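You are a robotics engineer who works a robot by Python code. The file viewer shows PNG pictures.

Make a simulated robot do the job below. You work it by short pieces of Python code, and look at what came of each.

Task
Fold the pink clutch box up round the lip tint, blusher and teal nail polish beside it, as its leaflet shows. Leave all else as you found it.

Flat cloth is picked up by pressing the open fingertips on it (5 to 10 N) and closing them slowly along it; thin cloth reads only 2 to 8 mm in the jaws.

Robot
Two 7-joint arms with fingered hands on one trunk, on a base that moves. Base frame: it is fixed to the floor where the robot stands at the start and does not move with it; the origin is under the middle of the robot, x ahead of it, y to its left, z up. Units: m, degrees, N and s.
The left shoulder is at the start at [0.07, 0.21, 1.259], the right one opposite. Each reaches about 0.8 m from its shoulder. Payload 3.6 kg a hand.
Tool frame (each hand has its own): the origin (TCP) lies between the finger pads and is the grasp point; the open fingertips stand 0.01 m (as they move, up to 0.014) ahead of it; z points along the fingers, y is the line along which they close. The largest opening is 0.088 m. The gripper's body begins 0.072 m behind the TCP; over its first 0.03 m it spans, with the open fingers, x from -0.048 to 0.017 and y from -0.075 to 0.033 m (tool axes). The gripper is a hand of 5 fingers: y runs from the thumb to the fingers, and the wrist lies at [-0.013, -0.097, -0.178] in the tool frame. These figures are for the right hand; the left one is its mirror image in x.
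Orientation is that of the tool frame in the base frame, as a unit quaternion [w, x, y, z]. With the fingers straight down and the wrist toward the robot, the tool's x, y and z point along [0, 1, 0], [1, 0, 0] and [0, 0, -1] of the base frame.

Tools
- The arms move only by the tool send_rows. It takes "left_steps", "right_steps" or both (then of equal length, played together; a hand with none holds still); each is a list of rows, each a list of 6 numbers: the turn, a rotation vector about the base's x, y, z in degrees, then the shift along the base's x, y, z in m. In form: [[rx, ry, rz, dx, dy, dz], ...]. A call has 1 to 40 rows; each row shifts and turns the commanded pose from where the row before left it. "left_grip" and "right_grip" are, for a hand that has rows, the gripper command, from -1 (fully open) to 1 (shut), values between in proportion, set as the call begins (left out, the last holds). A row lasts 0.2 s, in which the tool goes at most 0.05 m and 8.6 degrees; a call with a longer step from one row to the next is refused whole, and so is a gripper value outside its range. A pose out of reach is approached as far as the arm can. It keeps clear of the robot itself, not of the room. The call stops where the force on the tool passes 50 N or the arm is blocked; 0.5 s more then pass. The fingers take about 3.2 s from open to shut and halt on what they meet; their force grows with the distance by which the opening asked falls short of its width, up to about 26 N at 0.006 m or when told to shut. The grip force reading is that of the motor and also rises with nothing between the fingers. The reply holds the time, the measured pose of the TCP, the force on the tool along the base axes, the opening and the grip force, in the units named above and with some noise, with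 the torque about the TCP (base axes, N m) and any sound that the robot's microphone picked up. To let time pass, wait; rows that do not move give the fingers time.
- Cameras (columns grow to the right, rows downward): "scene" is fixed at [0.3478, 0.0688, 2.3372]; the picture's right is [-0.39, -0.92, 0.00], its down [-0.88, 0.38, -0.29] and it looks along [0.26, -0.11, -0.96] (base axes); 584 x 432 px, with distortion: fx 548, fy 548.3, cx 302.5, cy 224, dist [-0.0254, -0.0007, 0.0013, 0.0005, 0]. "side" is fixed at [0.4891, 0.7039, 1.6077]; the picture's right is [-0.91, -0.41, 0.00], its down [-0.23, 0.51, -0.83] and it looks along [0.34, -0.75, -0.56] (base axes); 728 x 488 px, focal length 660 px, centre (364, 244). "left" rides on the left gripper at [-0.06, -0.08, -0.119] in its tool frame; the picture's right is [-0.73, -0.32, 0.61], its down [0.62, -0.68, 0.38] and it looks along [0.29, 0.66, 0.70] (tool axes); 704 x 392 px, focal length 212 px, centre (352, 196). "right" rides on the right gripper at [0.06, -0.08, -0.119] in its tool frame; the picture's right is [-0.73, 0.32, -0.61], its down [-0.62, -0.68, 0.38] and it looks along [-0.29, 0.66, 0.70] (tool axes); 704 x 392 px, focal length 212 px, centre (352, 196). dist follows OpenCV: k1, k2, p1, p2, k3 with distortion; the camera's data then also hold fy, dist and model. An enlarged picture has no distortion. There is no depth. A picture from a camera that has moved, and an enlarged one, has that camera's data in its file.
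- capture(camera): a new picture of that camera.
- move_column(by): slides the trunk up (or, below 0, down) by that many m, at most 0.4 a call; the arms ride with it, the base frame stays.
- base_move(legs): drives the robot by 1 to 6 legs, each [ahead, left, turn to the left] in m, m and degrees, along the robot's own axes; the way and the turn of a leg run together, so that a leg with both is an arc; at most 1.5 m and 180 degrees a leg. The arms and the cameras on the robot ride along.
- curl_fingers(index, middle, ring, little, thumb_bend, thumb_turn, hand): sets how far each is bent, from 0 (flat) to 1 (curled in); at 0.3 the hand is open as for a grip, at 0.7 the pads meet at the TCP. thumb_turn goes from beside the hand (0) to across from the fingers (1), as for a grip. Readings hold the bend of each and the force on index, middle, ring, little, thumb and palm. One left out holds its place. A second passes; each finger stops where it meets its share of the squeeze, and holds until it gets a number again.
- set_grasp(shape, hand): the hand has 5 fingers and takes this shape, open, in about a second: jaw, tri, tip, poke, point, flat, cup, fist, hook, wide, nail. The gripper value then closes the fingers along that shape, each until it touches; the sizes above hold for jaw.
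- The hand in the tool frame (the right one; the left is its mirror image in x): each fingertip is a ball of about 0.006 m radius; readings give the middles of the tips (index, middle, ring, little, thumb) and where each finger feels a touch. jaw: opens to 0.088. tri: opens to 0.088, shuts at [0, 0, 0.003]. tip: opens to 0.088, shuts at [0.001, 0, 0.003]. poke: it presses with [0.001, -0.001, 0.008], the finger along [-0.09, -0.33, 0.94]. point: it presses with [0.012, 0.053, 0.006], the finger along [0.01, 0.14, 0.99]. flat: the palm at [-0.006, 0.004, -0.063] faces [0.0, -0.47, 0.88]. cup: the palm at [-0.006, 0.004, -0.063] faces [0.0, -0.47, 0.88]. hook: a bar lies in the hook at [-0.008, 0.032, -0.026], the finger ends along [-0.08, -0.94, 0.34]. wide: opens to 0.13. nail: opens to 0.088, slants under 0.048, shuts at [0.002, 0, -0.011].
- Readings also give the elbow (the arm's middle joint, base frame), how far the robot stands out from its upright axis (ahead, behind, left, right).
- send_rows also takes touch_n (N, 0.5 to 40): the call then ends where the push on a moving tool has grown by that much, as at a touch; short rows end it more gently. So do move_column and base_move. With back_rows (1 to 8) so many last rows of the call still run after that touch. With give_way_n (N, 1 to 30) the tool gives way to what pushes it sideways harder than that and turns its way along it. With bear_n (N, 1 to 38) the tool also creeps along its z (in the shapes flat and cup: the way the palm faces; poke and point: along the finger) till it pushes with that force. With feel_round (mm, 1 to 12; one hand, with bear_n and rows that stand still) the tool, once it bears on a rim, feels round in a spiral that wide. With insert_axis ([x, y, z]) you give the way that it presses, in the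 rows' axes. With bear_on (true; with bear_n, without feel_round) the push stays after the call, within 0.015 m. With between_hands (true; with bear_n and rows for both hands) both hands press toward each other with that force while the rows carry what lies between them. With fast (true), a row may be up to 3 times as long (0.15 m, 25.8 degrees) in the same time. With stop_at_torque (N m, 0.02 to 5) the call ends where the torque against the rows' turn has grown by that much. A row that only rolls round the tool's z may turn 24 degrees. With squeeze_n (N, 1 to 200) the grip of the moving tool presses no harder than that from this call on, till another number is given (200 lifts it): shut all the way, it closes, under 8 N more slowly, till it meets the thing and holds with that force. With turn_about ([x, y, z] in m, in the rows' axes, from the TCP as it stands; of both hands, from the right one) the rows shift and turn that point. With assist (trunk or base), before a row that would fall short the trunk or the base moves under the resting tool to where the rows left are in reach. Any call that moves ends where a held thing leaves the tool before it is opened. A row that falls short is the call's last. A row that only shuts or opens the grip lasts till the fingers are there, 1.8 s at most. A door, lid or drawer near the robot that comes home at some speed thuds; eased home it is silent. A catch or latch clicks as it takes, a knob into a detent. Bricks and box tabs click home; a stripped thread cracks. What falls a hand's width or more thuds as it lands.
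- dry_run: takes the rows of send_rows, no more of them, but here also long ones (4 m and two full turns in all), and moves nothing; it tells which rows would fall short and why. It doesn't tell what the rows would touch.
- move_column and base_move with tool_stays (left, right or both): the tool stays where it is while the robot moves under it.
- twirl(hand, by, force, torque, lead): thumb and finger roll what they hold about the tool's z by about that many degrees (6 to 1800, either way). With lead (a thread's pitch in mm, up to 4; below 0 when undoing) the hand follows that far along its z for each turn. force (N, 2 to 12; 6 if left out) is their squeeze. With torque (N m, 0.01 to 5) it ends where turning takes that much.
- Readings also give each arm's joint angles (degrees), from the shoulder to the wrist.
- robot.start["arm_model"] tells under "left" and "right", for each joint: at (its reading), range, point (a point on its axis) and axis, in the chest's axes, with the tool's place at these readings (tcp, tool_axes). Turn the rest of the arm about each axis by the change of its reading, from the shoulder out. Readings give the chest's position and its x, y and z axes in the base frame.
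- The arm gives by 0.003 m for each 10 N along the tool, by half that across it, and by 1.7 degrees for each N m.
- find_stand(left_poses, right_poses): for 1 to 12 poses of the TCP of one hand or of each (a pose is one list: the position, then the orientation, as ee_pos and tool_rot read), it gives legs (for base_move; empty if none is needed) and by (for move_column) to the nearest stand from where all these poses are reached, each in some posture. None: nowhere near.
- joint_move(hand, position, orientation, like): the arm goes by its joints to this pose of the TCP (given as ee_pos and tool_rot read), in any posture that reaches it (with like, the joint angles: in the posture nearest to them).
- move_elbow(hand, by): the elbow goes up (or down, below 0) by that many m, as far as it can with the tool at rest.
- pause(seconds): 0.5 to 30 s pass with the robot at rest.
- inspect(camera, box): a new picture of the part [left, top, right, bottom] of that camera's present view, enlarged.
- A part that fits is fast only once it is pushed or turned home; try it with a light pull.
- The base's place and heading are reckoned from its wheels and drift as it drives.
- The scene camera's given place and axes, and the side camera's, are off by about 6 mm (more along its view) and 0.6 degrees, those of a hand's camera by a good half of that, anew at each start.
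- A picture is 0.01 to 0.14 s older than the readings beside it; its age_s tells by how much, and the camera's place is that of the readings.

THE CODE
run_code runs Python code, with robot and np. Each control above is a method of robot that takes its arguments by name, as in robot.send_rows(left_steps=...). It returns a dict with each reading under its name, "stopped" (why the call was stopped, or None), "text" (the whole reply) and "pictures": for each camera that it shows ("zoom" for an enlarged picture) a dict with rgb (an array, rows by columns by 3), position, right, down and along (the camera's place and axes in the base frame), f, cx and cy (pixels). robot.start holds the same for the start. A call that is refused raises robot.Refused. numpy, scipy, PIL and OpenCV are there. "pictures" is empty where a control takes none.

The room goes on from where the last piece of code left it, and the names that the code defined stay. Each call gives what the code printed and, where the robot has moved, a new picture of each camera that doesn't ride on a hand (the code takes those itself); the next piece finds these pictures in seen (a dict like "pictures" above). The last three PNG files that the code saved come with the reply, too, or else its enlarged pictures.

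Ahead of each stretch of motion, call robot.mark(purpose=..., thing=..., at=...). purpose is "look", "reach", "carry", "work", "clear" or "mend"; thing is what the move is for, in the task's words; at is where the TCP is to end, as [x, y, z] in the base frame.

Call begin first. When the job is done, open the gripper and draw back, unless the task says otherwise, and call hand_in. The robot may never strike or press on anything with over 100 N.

Request:
begin()

```text
The code runs in /workdir/runs/start0.
time: 0.0
left_ee_pos: [0.567, -0.0442, 1.1952]
left_tool_rot: [-0.001, 0.707, 0.707, -0.001]
left_wrist_force: [-0.5, 0.3, 1.1]
left_ft_torque: [-0.03, -0.02, 0.02]
left_width: 0.0874
left_grasp_force: 0.0
left_shape: jaw
left_bend: [0.3, 0.3, 0.3, 0.3, 0.3, 0.97]
left_finger forces: [0.1, 0.0, 0.0, 0.0, 0.0, 0.1]
left_fingertips: [[-0.0056, 0.0488, 0.0023], [0.0092, 0.0497, 0.0029], [0.0227, 0.0501, -0.0005], [0.0361, 0.0476, -0.0157], [-0.0001, -0.0499, 0.0018]]
left_joint angles: [109.8, 11.0, -94.7, 85.3, 73.6, -80.9, 76.4]
left_elbow: [0.3601, 0.241, 1.3595]
right_ee_pos: [0.33, -0.3742, 1.0467]
right_tool_rot: [-0.001, 0.707, 0.708, 0.0]
right_wrist_force: [-0.2, 0.1, 0.7]
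right_ft_torque: [-0.04, 0.0, 0.01]
right_width: 0.0878
right_grasp_force: 0.0
right_shape: jaw
right_bend: [0.3, 0.3, 0.3, 0.3, 0.3, 0.97]
right_finger forces: [0.0, 0.1, 0.1, 0.0, 0.2, 0.0]
right_fingertips: [[0.005, 0.0497, 0.0017], [-0.009, 0.0501, 0.0029], [-0.0224, 0.0502, 0.0003], [-0.0354, 0.0483, -0.0159], [0.0004, -0.0493, 0.0006]]
right_joint angles: [-38.6, 50.9, 49.3, 144.1, 60.6, -80.9, 20.6]
right_elbow: [-0.0245, -0.4627, 1.1071]
trunk travel left (down, up): [-0.794, 0.146]
robot x, y, heading: [0.0016, -0.0001, 0.1]
stands out: [0.631, 0.267, 0.299, 0.537]
chest position: [0.0031, -0.0014, 1.2596]
chest axes: [[1.0, 0.0, -0.002], [0.0, 1.0, 0.0014], [0.002, -0.0014, 1.0]]
at 0 s; pictures: scene, side
```

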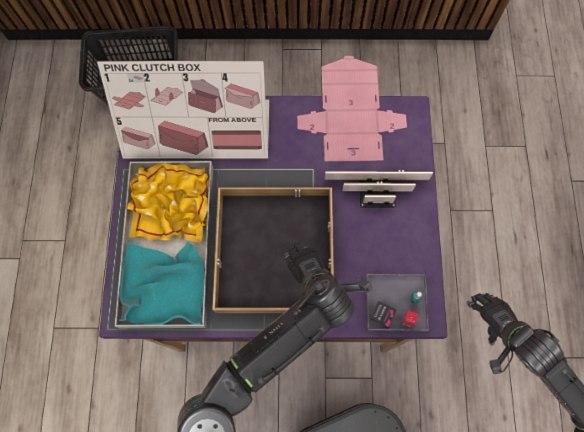

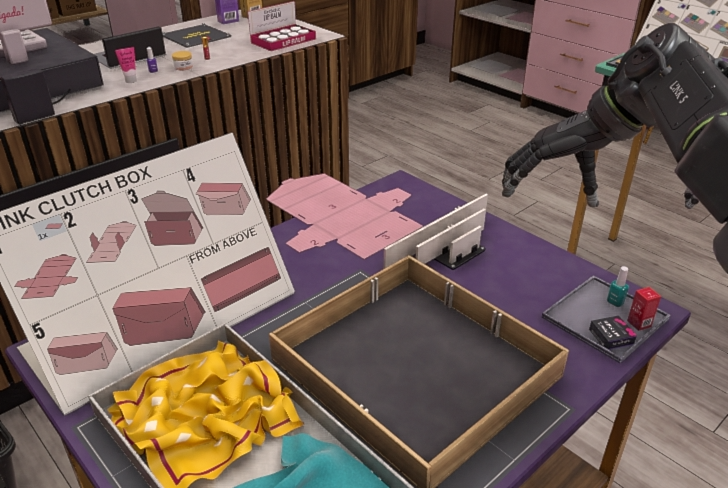

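```python
from PIL import Image
import json
def save(p,name):
    Image.fromarray(np.asarray(p['rgb']).astype(np.uint8)).save(name)
print(robot.start.keys())
print(robot.start['arm_model'])
r=robot.inspect(camera='scene',box=[95,55,275,165]); z=r['pictures']['zoom']; save(z,'a.png'); print({k:v for k,v in z.items() if k!='rgb'}, z['rgb'].shape)
r=robot.inspect(camera='scene',box=[280,50,440,215]); save(r['pictures']['zoom'],'b.png')
r=robot.inspect(camera='scene',box=[355,265,440,340]); save(r['pictures']['zoom'],'c.png')
```

```text
dict_keys(['stopped', 'text', 'time', 'left_ee_pos', 'left_tool_rot', 'left_wrist_force', 'left_ft_torque', 'left_width', 'left_grasp_force', 'left_shape', 'left_bend', 'left_finger forces', 'left_fingertips', 'left_joint angles', 'left_elbow', 'right_ee_pos', 'right_tool_rot', 'right_wrist_force', 'right_ft_torque', 'right_width', 'right_grasp_force', 'right_shape', 'right_bend', 'right_finger forces', 'right_fingertips', 'right_joint angles', 'right_elbow', 'trunk travel left (down, up)', 'robot x, y, heading', 'stands out', 'chest position', 'chest axes', 'pictures', 'arm_model'])
{'left': {'at': [109.82, 10.98, -94.74, 85.32, 73.61, -80.87, 76.39], 'range': [[-66.0, 170.0], [-23.0, 147.0], [-147.0, 147.0], [2.0, 144.0], [-164.0, 164.0], [-81.0, 81.0], [-172.0, 172.0]], 'point': [[0.0675, 0.1442, 0.0001], [0.0675, 0.2121, 0.0], [0.1524, 0.2297, 0.0308], [0.3566, 0.2422, 0.1022], [0.4091, 0.1607, 0.1134], [0.4648, -0.0294, 0.1166], [0.4981, -0.0294, 0.0727]], 'axis': [[0.0, -1.0, 0.0014], [-0.341, 0.0014, 0.9401], [-0.9229, -0.191, -0.3345], [0.325, 0.0798, -0.9423], [-0.2813, 0.9595, -0.0157], [-0.7745, -0.2367, -0.5867], [-0.6041, 0.0013, 0.7969]], 'slides': [False, False, False, False, False, False, False], 'tcp': [0.5622, -0.0422, -0.061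], 'tool_axes': [[-0.0004, 1.0, -0.0019], [1.0, 0.0004, 0.0029], [0.0029, -0.0019, -1.0]]}, 'right': {'at': [-38.6, 50.91, 49.26, 144.06, 60.6, -80.9, 20.57], 'range': [[-66.0, 170.0], [-23.0, 147.0], [-147.0, 147.0], [2.0, 144.0], [-164.0, 164.0], [-81.0, 81.0], [-172.0, 172.0]], 'point': [[0.0675, -0.1405, 0.0005], [0.0675, -0.2085, 0.0006], [0.0314, -0.28, -0.0447], [-0.0273, -0.4607, -0.1489], [0.0642, -0.4527, -0.1159], [0.229, -0.3837, -0.0305], [0.2622, -0.3837, -0.0744]], 'axis': [[0.0, -1.0, 0.0014], [-0.7828, 0.0009, 0.6223], [-0.3924, -0.7768, -0.4925], [-0.2779, -0.4103, 0.8686], [0.8323, 0.3485, 0.431], [0.2814, -0.9356, 0.2132], [0.6031, -0.0004, -0.7976]], 'slides': [False, False, False, False, False, False, False], 'tcp': [0.3262, -0.3712, -0.2082], 'tool_axes': [[-0.0013, 1.0, -0.0014], [1.0, 0.0013, 0.0016], [0.0016, -0.0014, -1.0]]}}
{'position': array([0.3478, 0.0688, 2.3372]), 'right': array([-0.3915, -0.9202,  0.    ]), 'down': array([-0.8813,  0.375 , -0.2875]), 'along': array([ 0.2646, -0.1126, -0.9578]), 'f': 1762.1, 'cx': 672.4, 'cy': 586.8, 'age_s': 0.115} (436, 584, 3)
at 0 s; pictures: a.png, b.png, c.png
```

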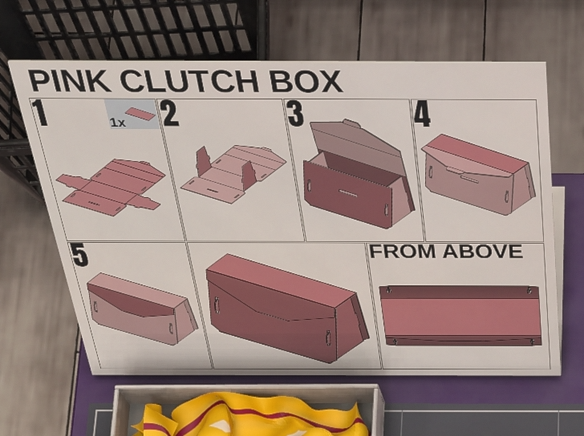

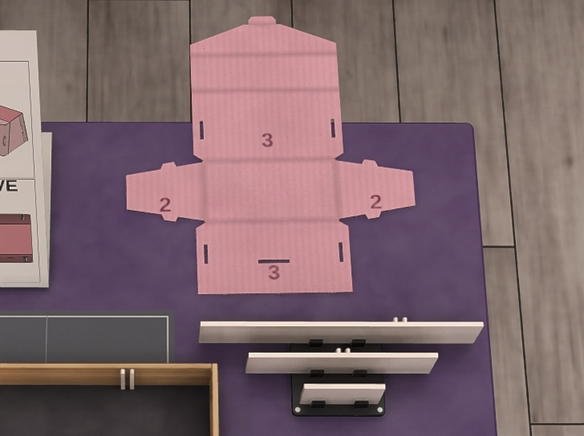

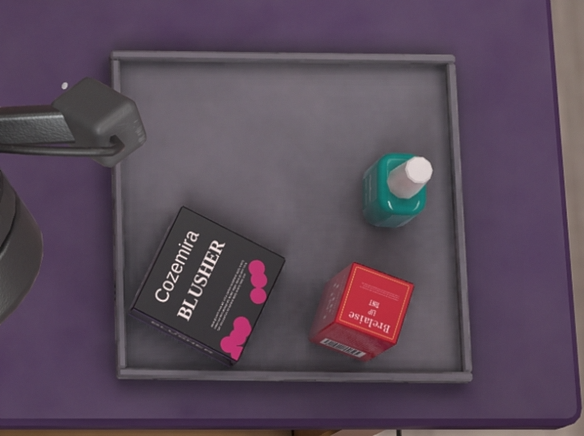

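```python
def zoom(cam,box,name,scale=2):
    r=robot.inspect(camera=cam,box=box); z=r['pictures']['zoom']
    im=Image.fromarray(np.asarray(z['rgb']).astype(np.uint8))
    if scale!=1: im=im.resize((int(im.width*scale),int(im.height*scale)),Image.LANCZOS)
    im.save(name); return z
zoom('scene',[100,70,185,120],'a.png')
zoom('scene',[182,70,267,120],'b.png')
zoom('scene',[112,110,212,160],'c.png')
```

```text
at 0 s; pictures: a.png, b.png, c.png
```

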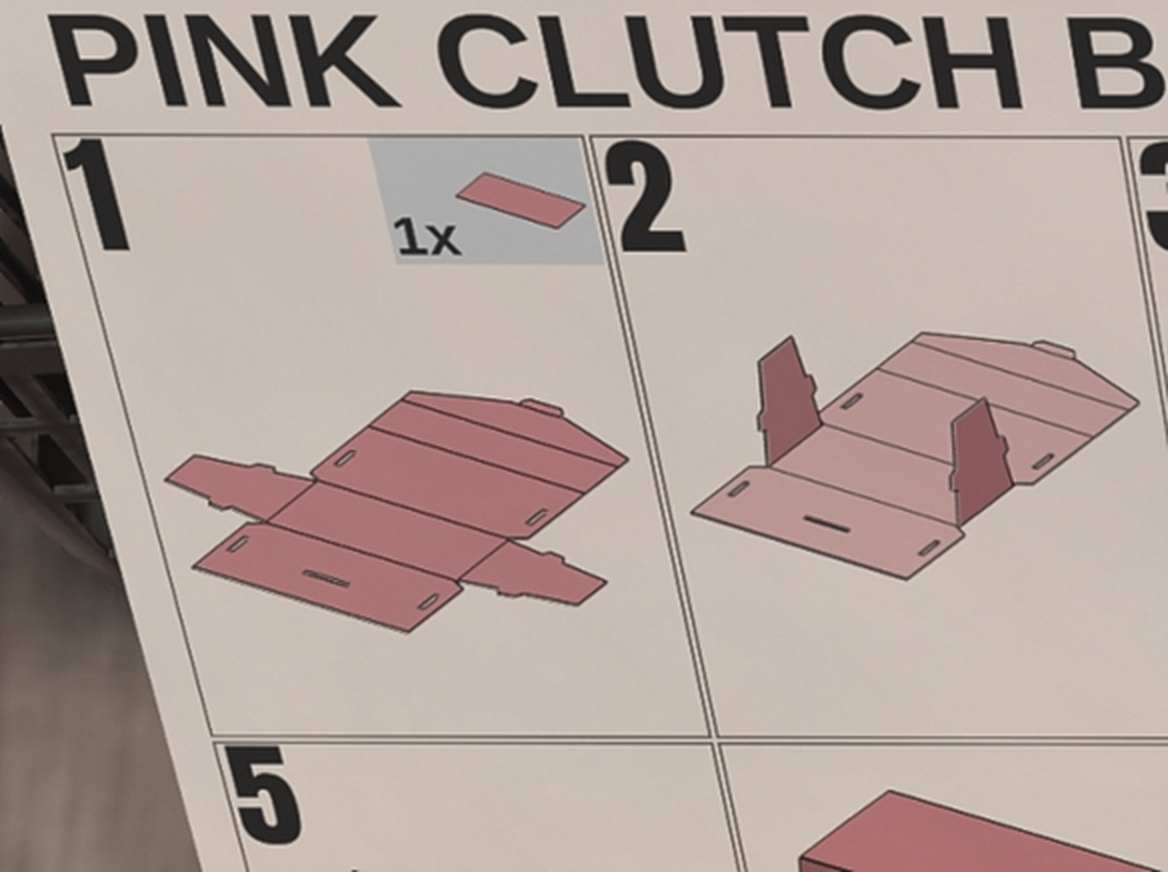

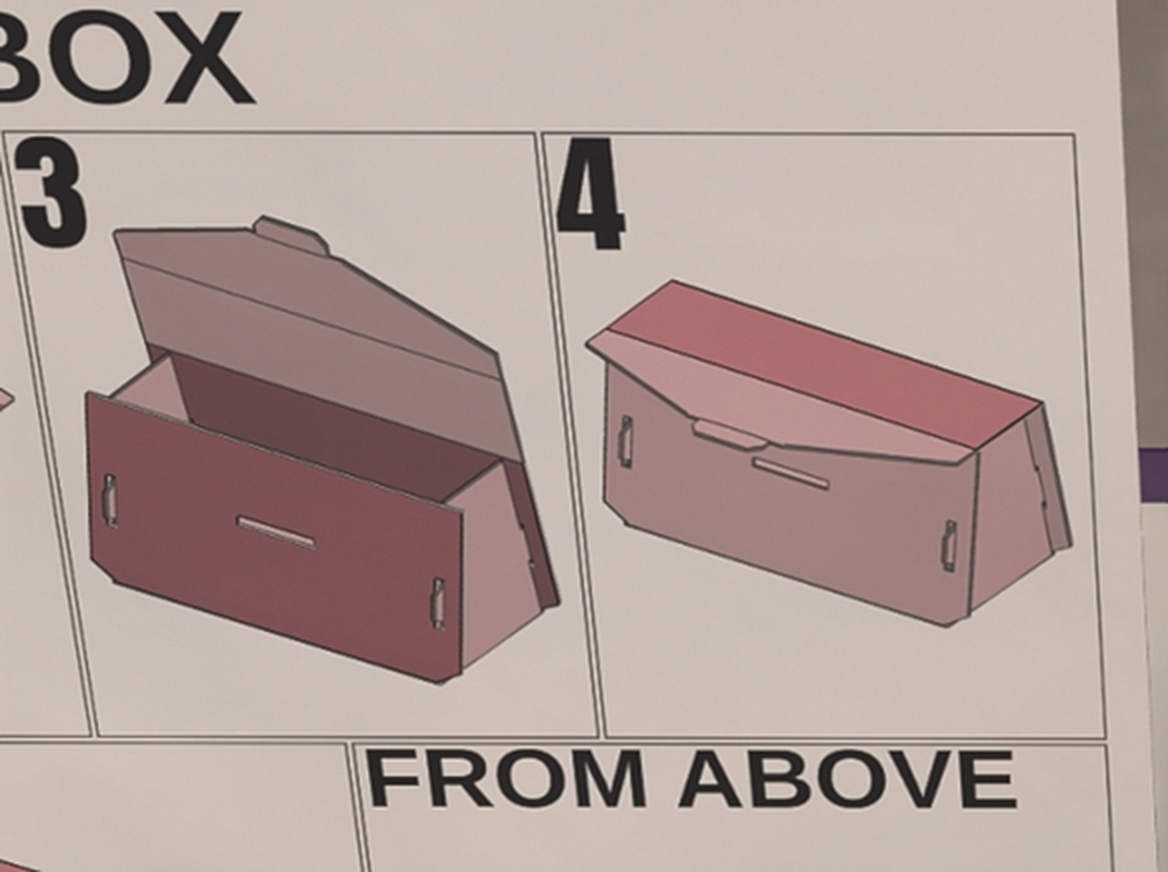

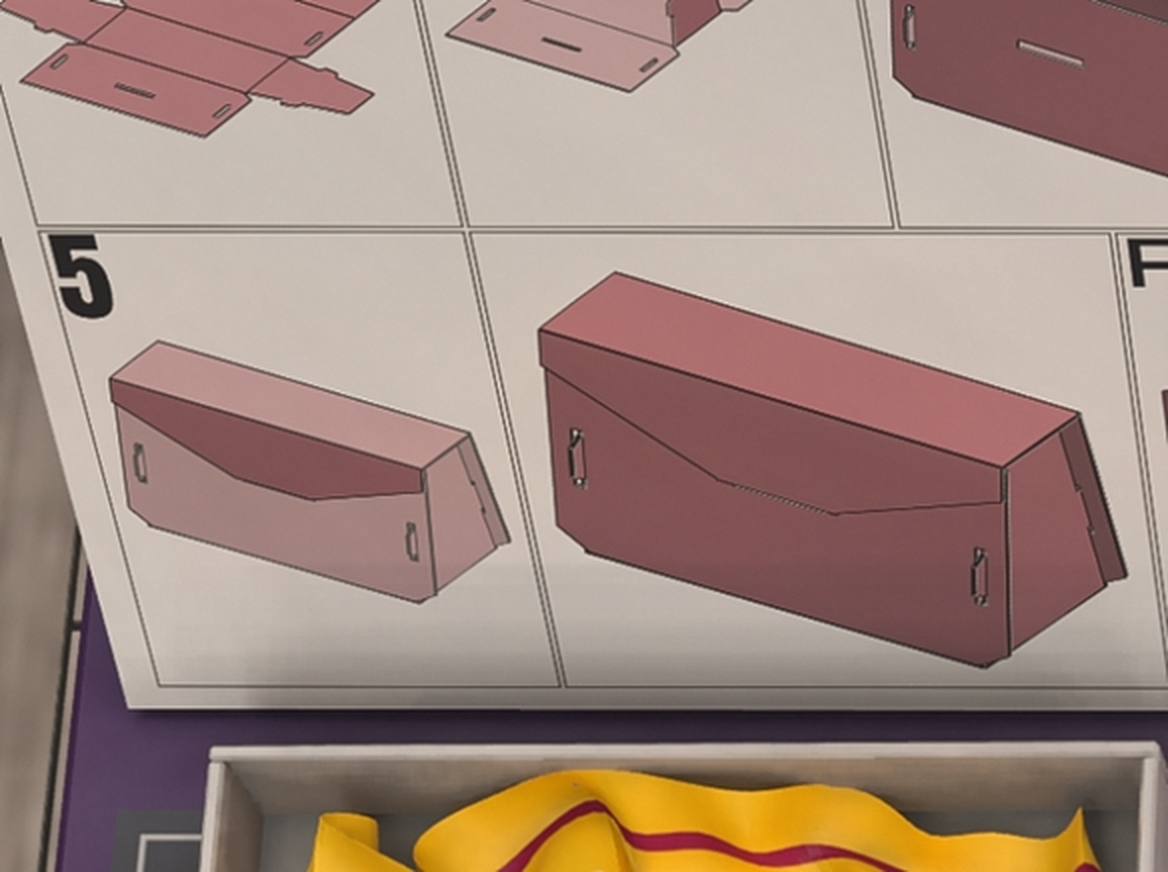

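```python
zoom('side',[0,150,300,400],'a.png',1.6)
zs=zoom('side',[255,155,500,290],'b.png',1.6)
zi=zoom('side',[535,255,685,370],'c.png',1.6)
```

```text
at 0 s; pictures: a.png, b.png, c.png
```

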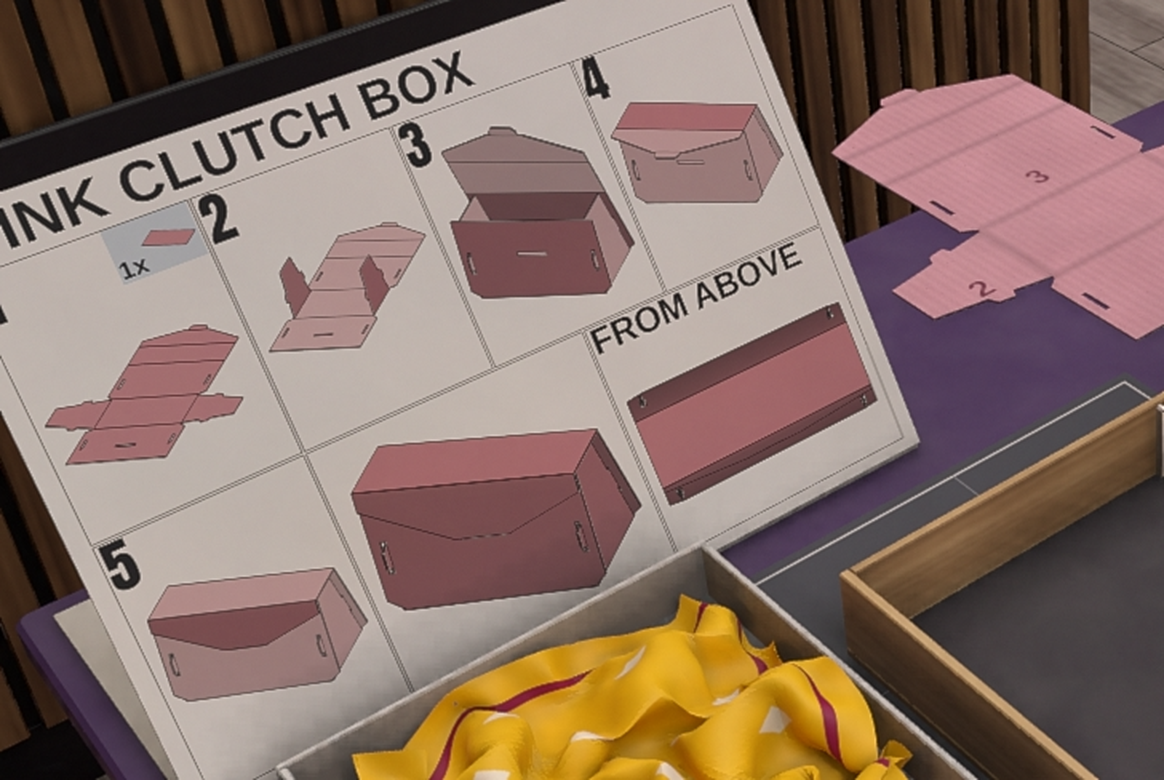

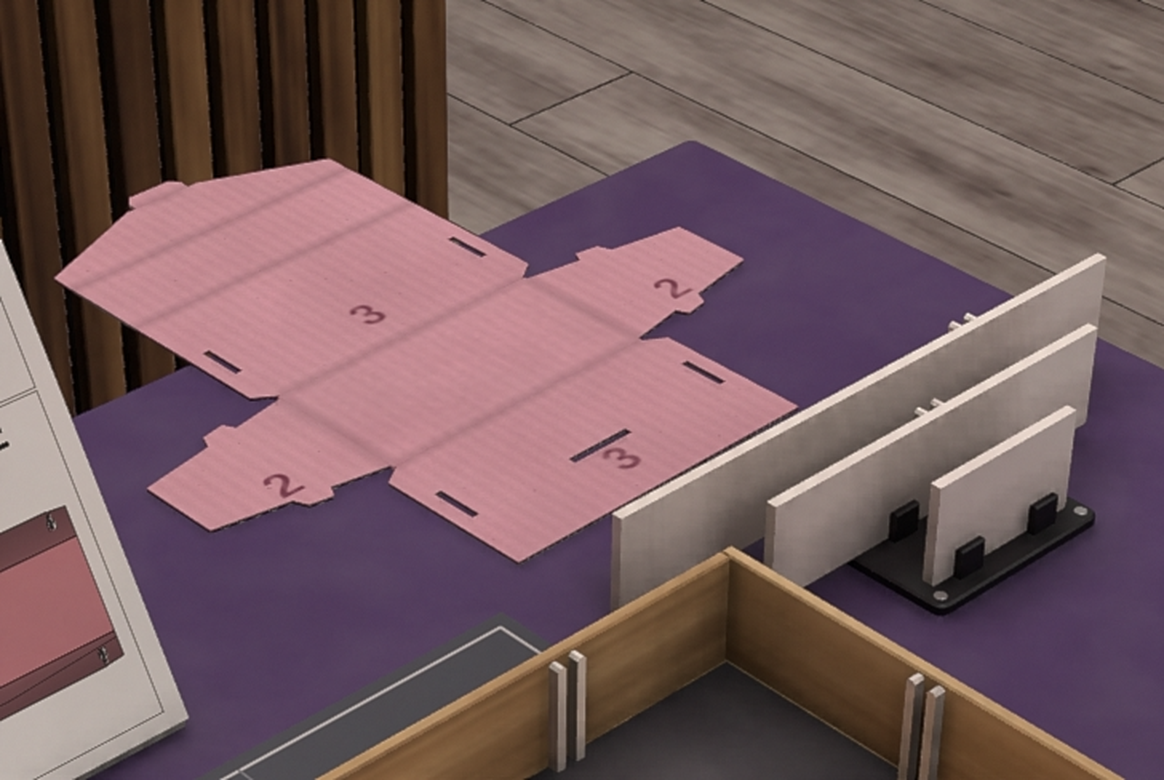

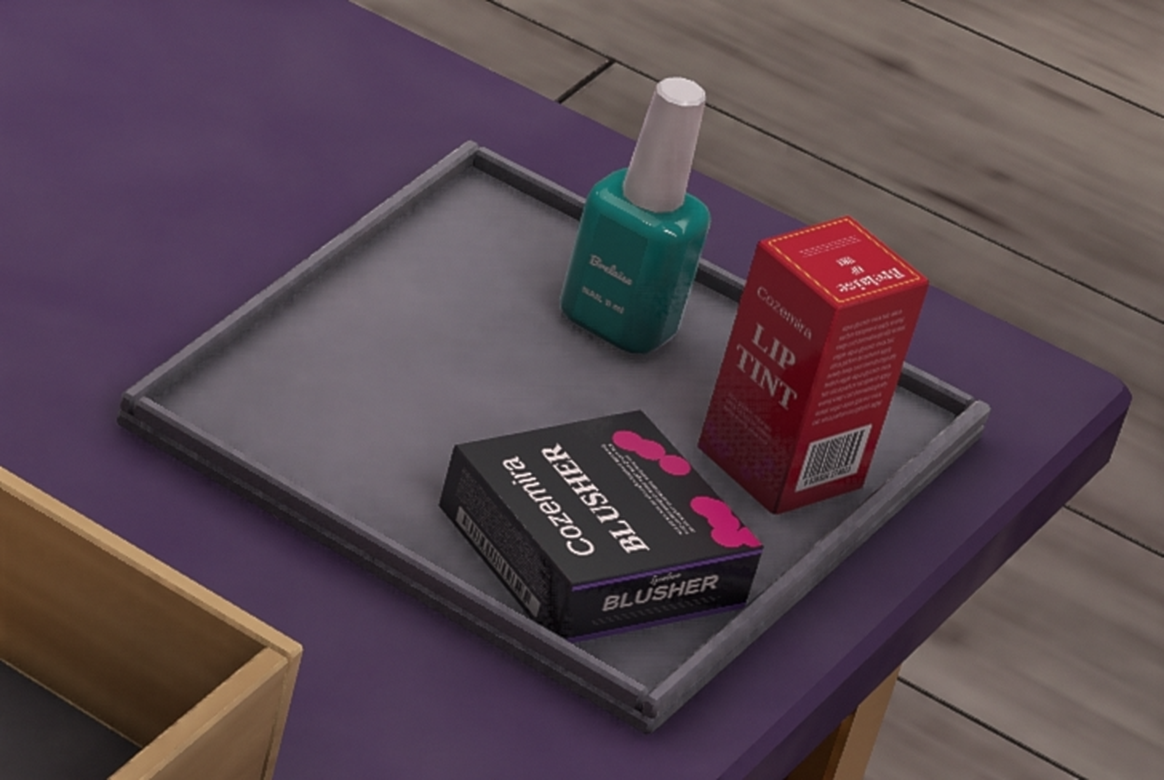

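```python
import cv2
from scipy.spatial.transform import Rotation as Rot
np.set_printoptions(precision=4,suppress=True,linewidth=160)
def ray(p,u,v):
    d=np.array(p['along'])+np.array(p['right'])*(u-p['cx'])/p['f']+np.array(p['down'])*(v-p['cy'])/p.get('fy',p['f'])
    return np.array(p['position']),d/np.linalg.norm(d)
def onz(p,u,v,z):
    o,d=ray(p,u,v); return o+d*(z-o[2])/d[2]
def proj(p,X):
    X=np.asarray(X)-np.array(p['position'])
    a=X@np.array(p['along']); x=X@np.array(p['right'])/a; y=X@np.array(p['down'])/a
    if p.get('dist') is not None and len(p.get('dist')):
        k1,k2,p1,p2,k3=p['dist']; r2=x*x+y*y; k=1+k1*r2+k2*r2*r2+k3*r2**3
        x,y=x*k+2*p1*x*y+p2*(r2+2*x*x), y*k+p1*(r2+2*y*y)+2*p2*x*y
    return np.stack([p['cx']+p['f']*x,p['cy']+p.get('fy',p['f'])*y],-1)
def tri(*obs):
    A=np.zeros((3,3));b=np.zeros(3);rs=[]
    for p,u,v in obs:
        o,d=ray(p,u,v);M=np.eye(3)-np.outer(d,d);A+=M;b+=M@o;rs.append((o,M))
    X=np.linalg.solve(A,b); return X,[float(np.linalg.norm(M@(X-o))) for o,M in rs]
zb=zoom('scene',[280,50,425,165],'a.png',2)
zt=zoom('scene',[355,265,440,340],'b.png',2)
print(zs['rgb'].shape, {k:v for k,v in zs.items() if k!='rgb'})
r=robot.capture(camera='left'); save(r['pictures']['left'],'c.png')
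```

```text
(488, 728, 3) {'position': array([0.4891, 0.7039, 1.6077]), 'right': array([-0.9113, -0.4117,  0.    ]), 'down': array([-0.232 ,  0.5135, -0.8261]), 'along': array([ 0.3401, -0.7528, -0.5635]), 'f': 1959.6, 'cx': 323.9, 'cy': 307.9, 'age_s': 0.116}
at 0 s; pictures: a.png, b.png, c.png
```

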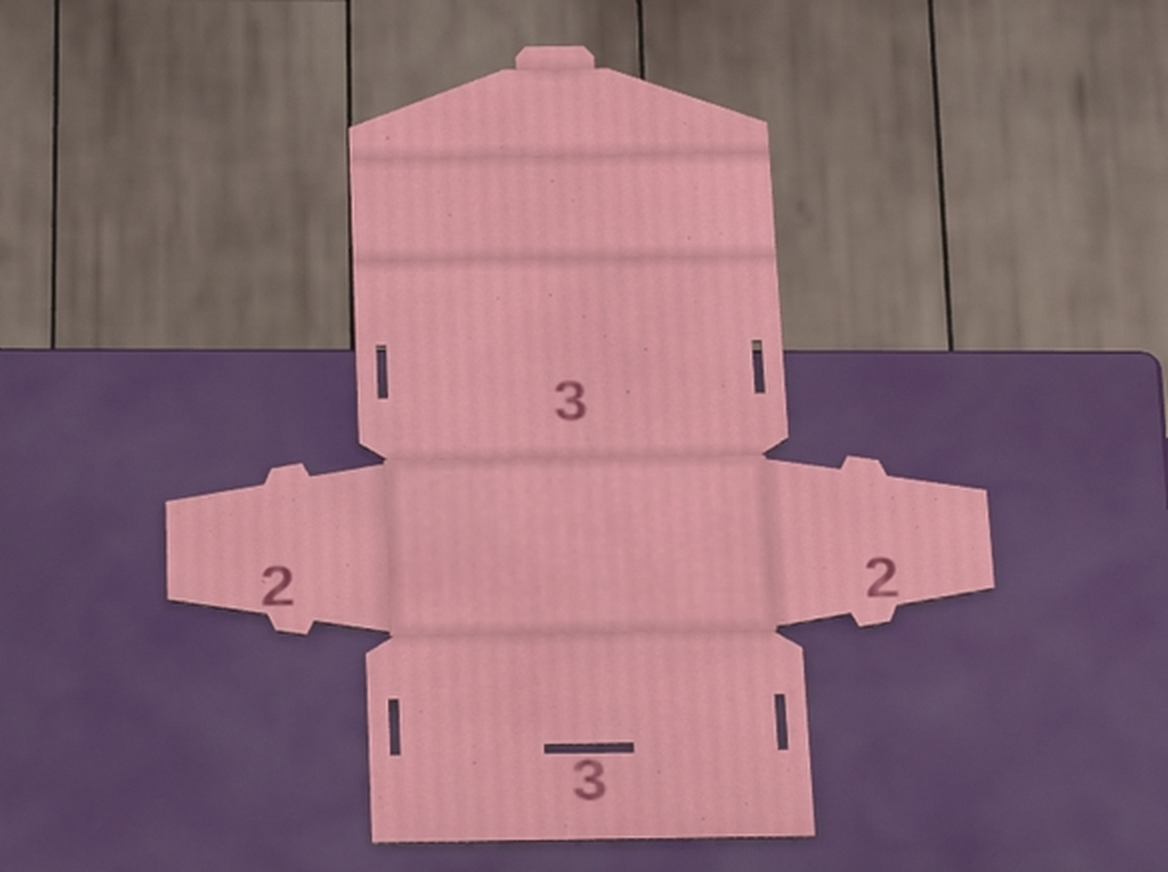

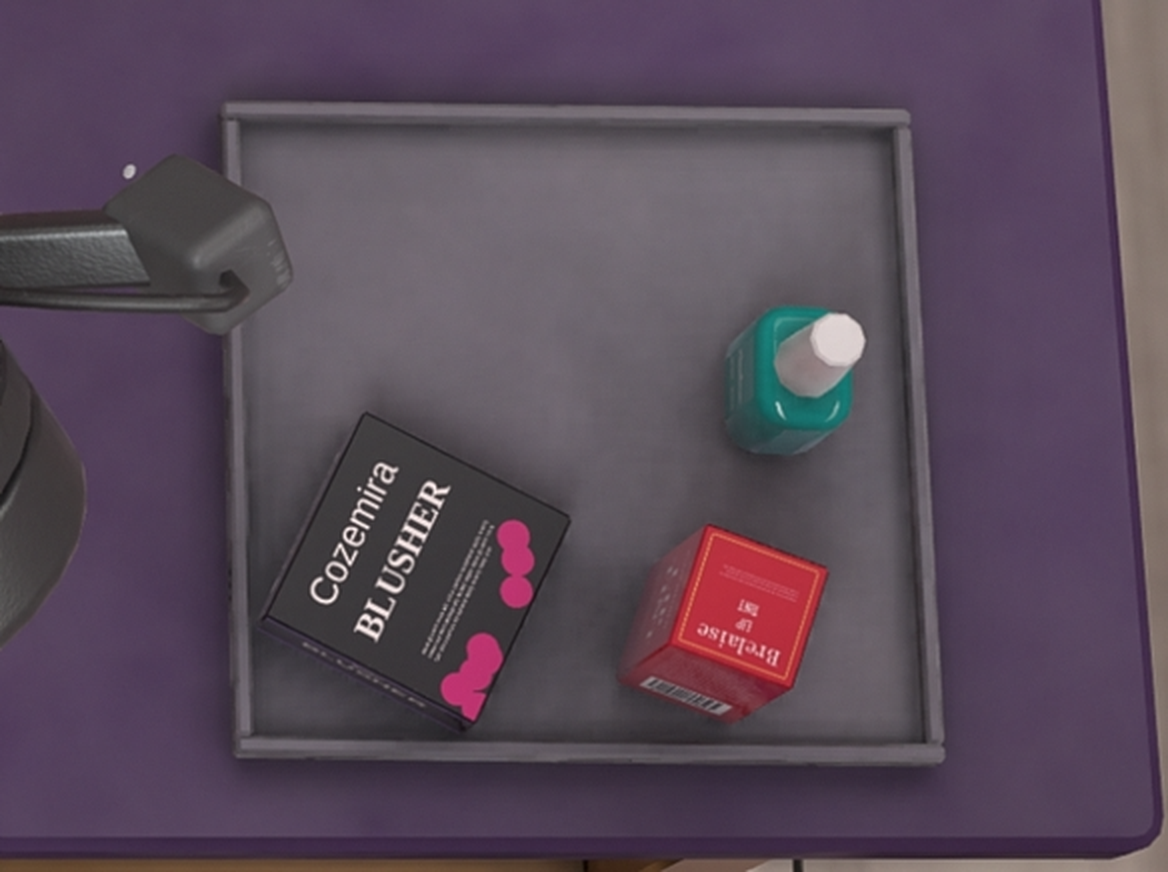

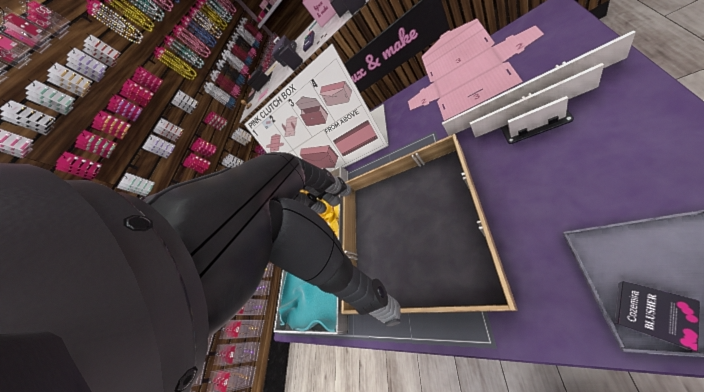

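```python
def S(p,s):
    return lambda u,v:(p,(u+0.5)/s-0.5,(v+0.5)/s-0.5)
A=S(zb,2);B=S(zs,1.6)
pts={'frontL':((373,842),(521,561)),'frontR':((815,835),(797,405)),
'endLf':((168,599),(211,530)),'endLb':((166,502),(148,489)),
'endRf':((994,587),(743,260)),'endRb':((986,490),(680,227)),
'baseLf':((391,634),(394,466)),'baseLb':((385,461),(278,397)),
'baseRf':((777,629),(641,339)),'baseRb':((764,456),(525,277)),
'flapL':((350,128),(55,277)),'flapR':((767,123),(329,159)),
'slotL':((545,748),(572,461)),'slotR':((633,747),(630,431))}
P={}
for k,(a,b) in pts.items():
    X,e=tri(A(*a),B(*b));P[k]=X;print(k,X,np.round(e,4))
A=S(zt,2);B=S(zi,1.6)
pts2={'bl1':((366,413),(456,446)),'bl2':((571,517),(640,410)),'bl3':((476,722),(764,545)),'bl4':((268,616),(571,586)),
'lt1':((708,525),(757,242)),'lt2':((829,567),(849,216)),'lt3':((792,688),(929,281)),'lt4':((669,645),(837,309)),
'lt4b':((620,679),(777,513)),
'cap':((838,339),(681,92)),'trayA':((224,103),(122,395)),'trayB':((909,111),(474,141)),'trayC':((944,750),(990,405)),'trayD':((236,745),(652,706))}
for k,(a,b) in pts2.items():
    X,e=tri(A(*a),B(*b));P[k]=X;print(k,X,np.round(e,4))
zl=zoom('left',[390,5,570,135],'a.png',1.6)
r=robot.capture(camera='right'); save(r['pictures']['right'],'c.png')
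zd=zoom('scene',[310,150,450,230],'b.png',2)
```

```text
frontL [ 0.9086 -0.2371  0.8695] [0.0045 0.0045]
frontR [ 0.8467 -0.3955  0.8675] [0.0058 0.0058]
endLf [ 1.0336 -0.2044  0.8698] [0.0041 0.0041]
endLb [ 1.0726 -0.2201  0.8696] [0.0038 0.0038]
endRf [ 0.9145 -0.506   0.8661] [0.0054 0.0054]
endRb [ 0.953  -0.5213  0.8672] [0.005 0.005]
baseLf [ 0.9865 -0.279   0.8687] [0.0044 0.0044]
baseLb [ 1.0566 -0.3071  0.8684] [0.0046 0.0046]
baseRf [ 0.9309 -0.4194  0.8669] [0.0051 0.0051]
baseRb [ 1.0005 -0.4465  0.868 ] [0.005 0.005]
flapL [ 1.1989 -0.3543  0.8698] [0.0041 0.0041]
flapR [ 1.1365 -0.512   0.8678] [0.0048 0.0048]
slotL [ 0.9195 -0.3147  0.8677] [0.0048 0.0048]
slotR [ 0.9063 -0.3463  0.8678] [0.0046 0.0046]
bl1 [ 0.4811 -0.2055  0.8883] [0.0069 0.0069]
bl2 [ 0.4417 -0.2384  0.8879] [0.0071 0.0071]
bl3 [ 0.4088 -0.1987  0.8885] [0.0074 0.0074]
bl4 [ 0.4486 -0.1656  0.8881] [0.0073 0.0073]
lt1 [ 0.4258 -0.2559  0.933 ] [0.0073 0.0073]
lt2 [ 0.4067 -0.2764  0.9327] [0.0069 0.0069]
lt3 [ 0.3867 -0.2573  0.9329] [0.0073 0.0073]
lt4 [ 0.4058 -0.2365  0.9332] [0.0075 0.0075]
lt4b [ 0.4053 -0.2367  0.869 ] [0.0072 0.0072]
cap [ 0.4504 -0.2981  0.9424] [0.0069 0.0069]
trayA [ 0.5608 -0.2083  0.8745] [0.0067 0.0067]
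trayB [ 0.4962 -0.3552  0.8737] [0.0064 0.0064]
trayC [ 0.3614 -0.2967  0.8728] [0.0066 0.0066]
trayD [ 0.4257 -0.149   0.8735] [0.007 0.007]
at 0 s; pictures: a.png, c.png, b.png
```

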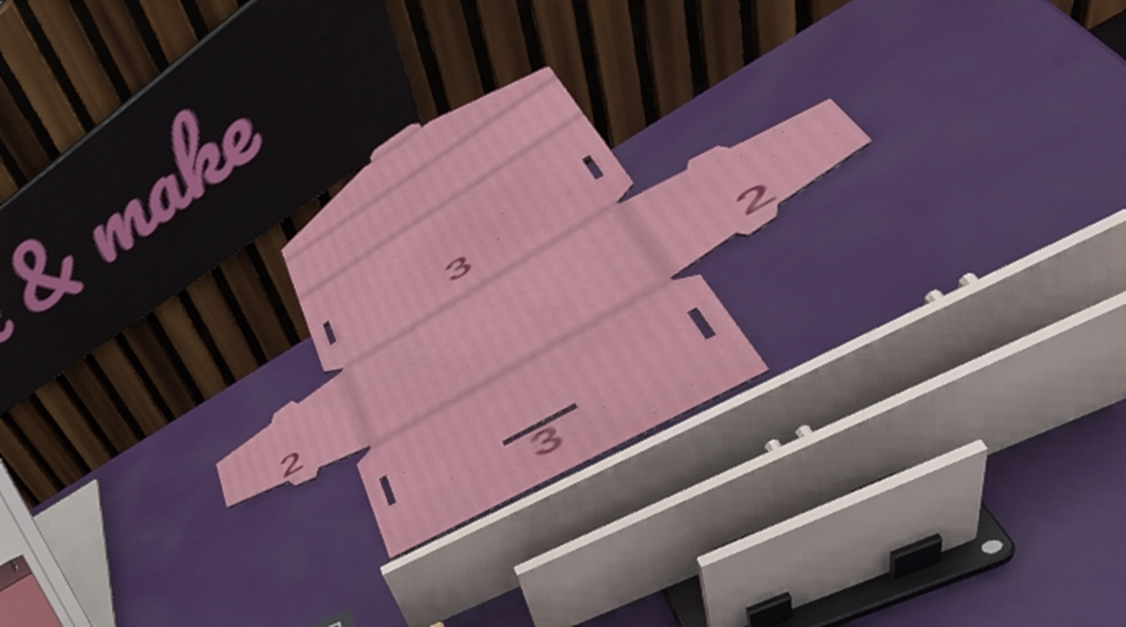

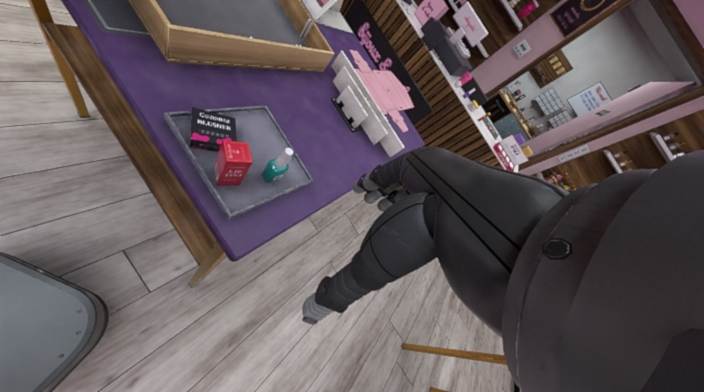

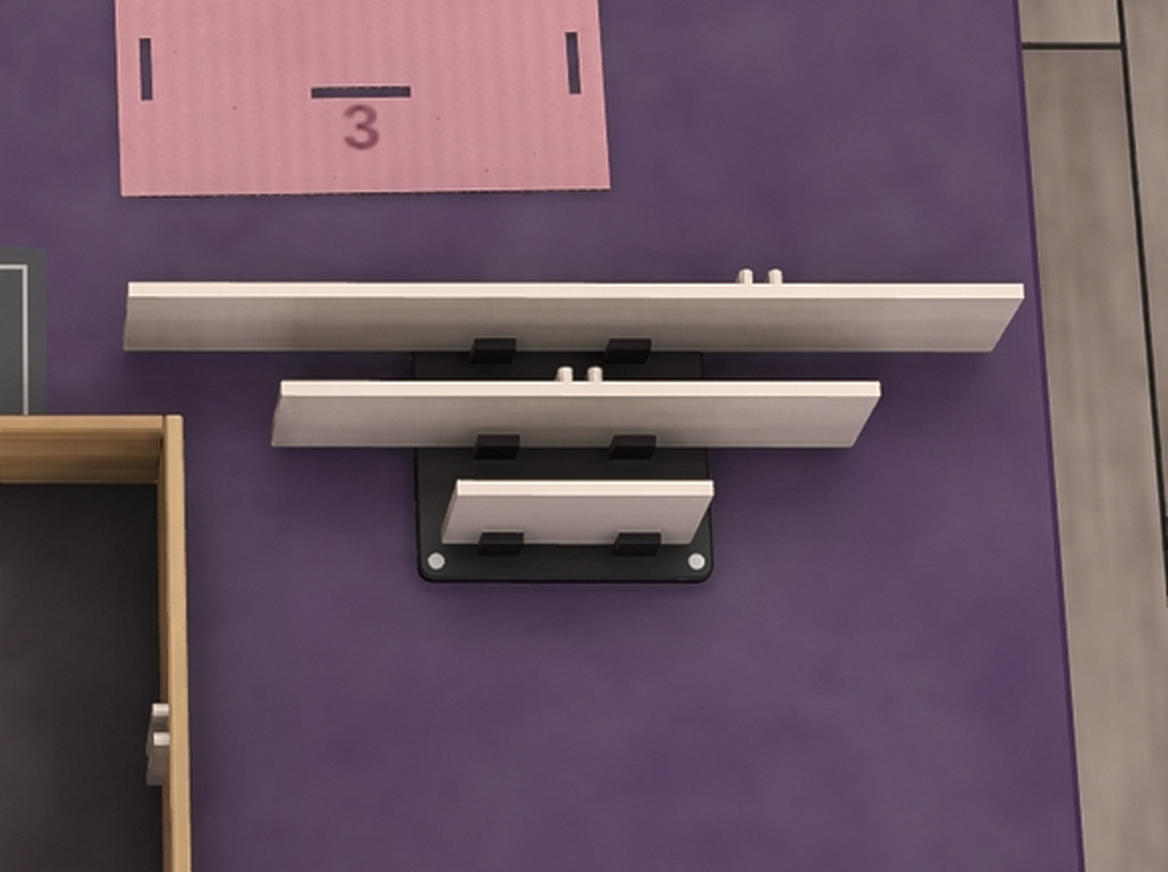

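```python
sc=robot.start['pictures']['scene']; sd=robot.start['pictures']['side']
print({k:v for k,v in sc.items() if k!='rgb'})
# table frame: tu = forward (away from robot), tv = left
ang=np.arctan2(-0.3915,0.9202); TU=np.array([np.cos(ang),np.sin(ang),0]); TV=np.array([-np.sin(ang),np.cos(ang),0]); print(np.degrees(ang))
def rect(p,z,u0,u1,v0,v1,res,name,grid=0.1,U=None,V=None,O=np.zeros(3),lab=1):
    U=TU if U is None else U; V=TV if V is None else V
    us=np.arange(u1,u0,-res); vs=np.arange(v1,v0,-res)
    G=O*np.array([1,1,0])+us[:,None,None]*U+vs[None,:,None]*V+np.array([0,0,z])
    uv=proj(p,G).astype(np.float32)
    im=cv2.remap(np.asarray(p['rgb']).astype(np.uint8),uv[...,0],uv[...,1],cv2.INTER_CUBIC)
    im[((G-np.array(p['position']))@np.array(p['along']))<=0]=0
    raw=im.copy()
    if grid:
        ov=im.copy()
        for i in range(int(np.ceil(u0/grid)),int(np.floor(u1/grid))+1):
            y=int(round((u1-i*grid)/res)); cv2.line(ov,(0,y),(im.shape[1],y),(0,255,255),1)
        for i in range(int(np.ceil(v0/grid)),int(np.floor(v1/grid))+1):
            x=int(round((v1-i*grid)/res)); cv2.line(ov,(x,0),(x,im.shape[0]),(0,255,255),1)
        im=cv2.addWeighted(ov,0.35,im,0.65,0)
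        for i in range(int(np.ceil(u0/grid)),int(np.floor(u1/grid))+1):
            if i%lab==0: y=int(round((u1-i*grid)/res)); cv2.putText(im,'%.2f'%(i*grid),(2,y-2),0,0.4,(255,255,0),1)
        for i in range(int(np.ceil(v0/grid)),int(np.floor(v1/grid))+1):
            if i%lab==0: x=int(round((v1-i*grid)/res)); cv2.putText(im,'%.2f'%(i*grid),(x+2,12),0,0.4,(255,255,0),1)
    if name: Image.fromarray(im).save(name)
    return raw
rect(sc,0.0,-0.6,2.2,-1.6,1.6,0.003,'a.png',0.2)
rect(sc,0.866,0.0,1.5,-0.6,1.0,0.0015,'b.png',0.1)
rect(sd,0.0,-0.6,2.2,-3.6,0.0,0.0035,'c.png',0.2);
```

```text
{'position': array([0.3478, 0.0688, 2.3372]), 'right': array([-0.3915, -0.9202,  0.    ]), 'down': array([-0.8813,  0.375 , -0.2875]), 'along': array([ 0.2646, -0.1126, -0.9578]), 'f': 548.0, 'cx': 302.5, 'cy': 224.0, 'fy': 548.3, 'dist': array([-0.0254, -0.0007,  0.0013,  0.0005,  0.    ]), 'model': 'radial', 'age_s': 0.115}
-23.047374965346307
at 0 s; pictures: a.png, b.png, c.png
```

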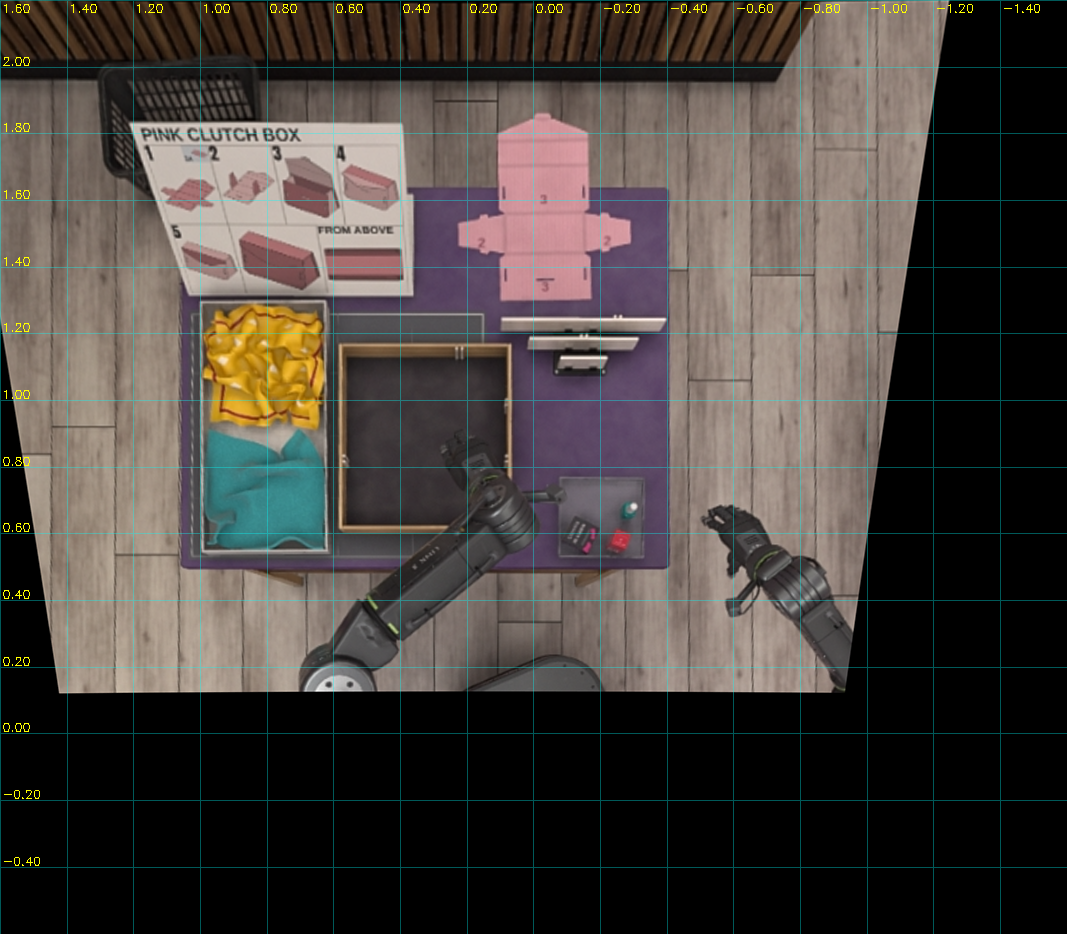

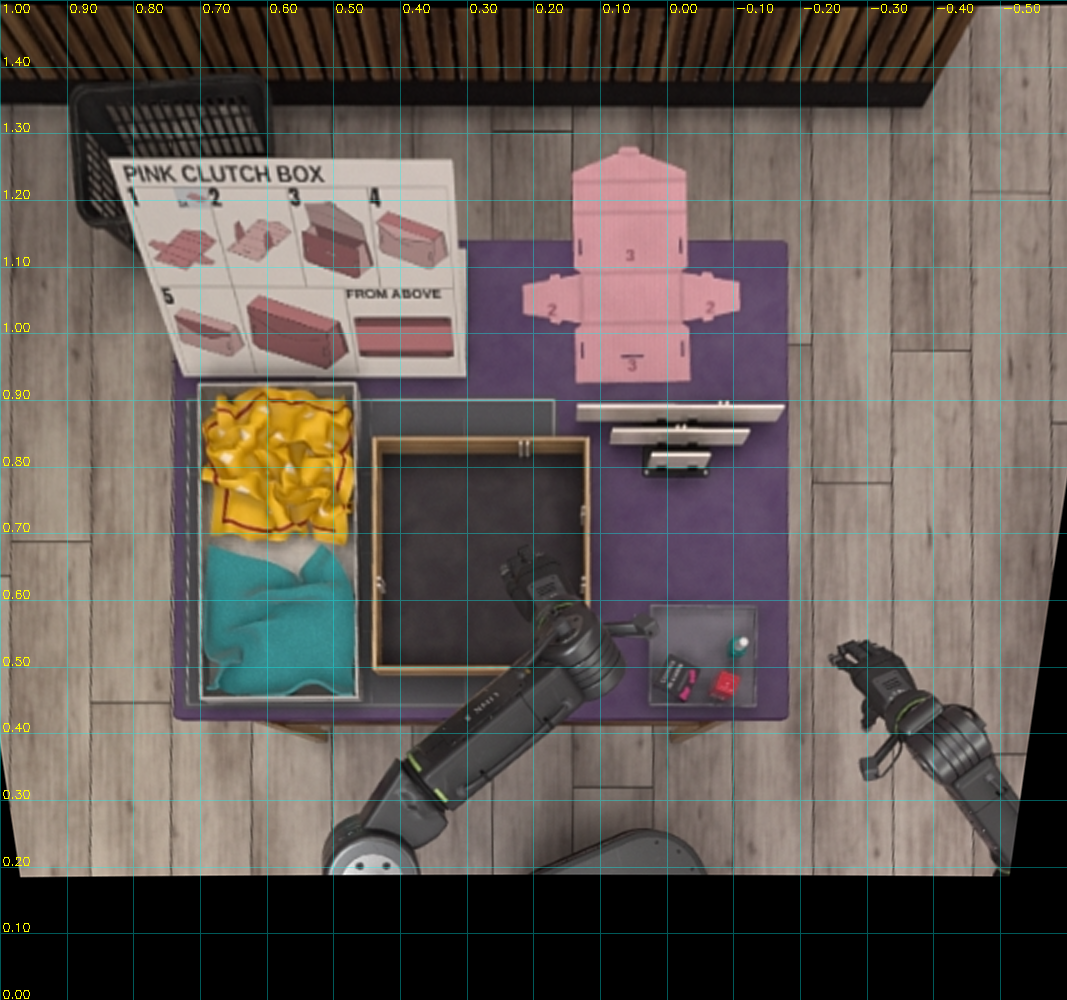

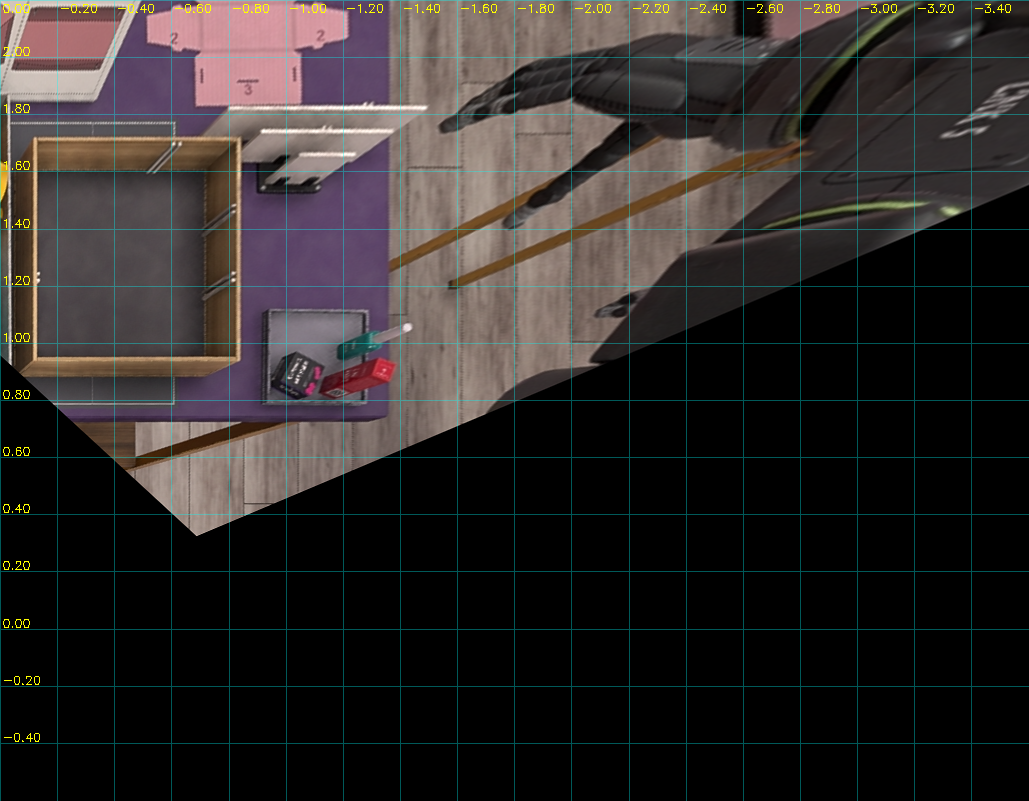

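```python
z1=zoom('side',[275,200,395,280],'a.png',1.6)
z2=zoom('side',[480,140,620,220],'b.png',1.6)
z3=zoom('side',[262,165,382,245],'c.png',1.6)
```

```text
at 0 s; pictures: a.png, b.png, c.png
```

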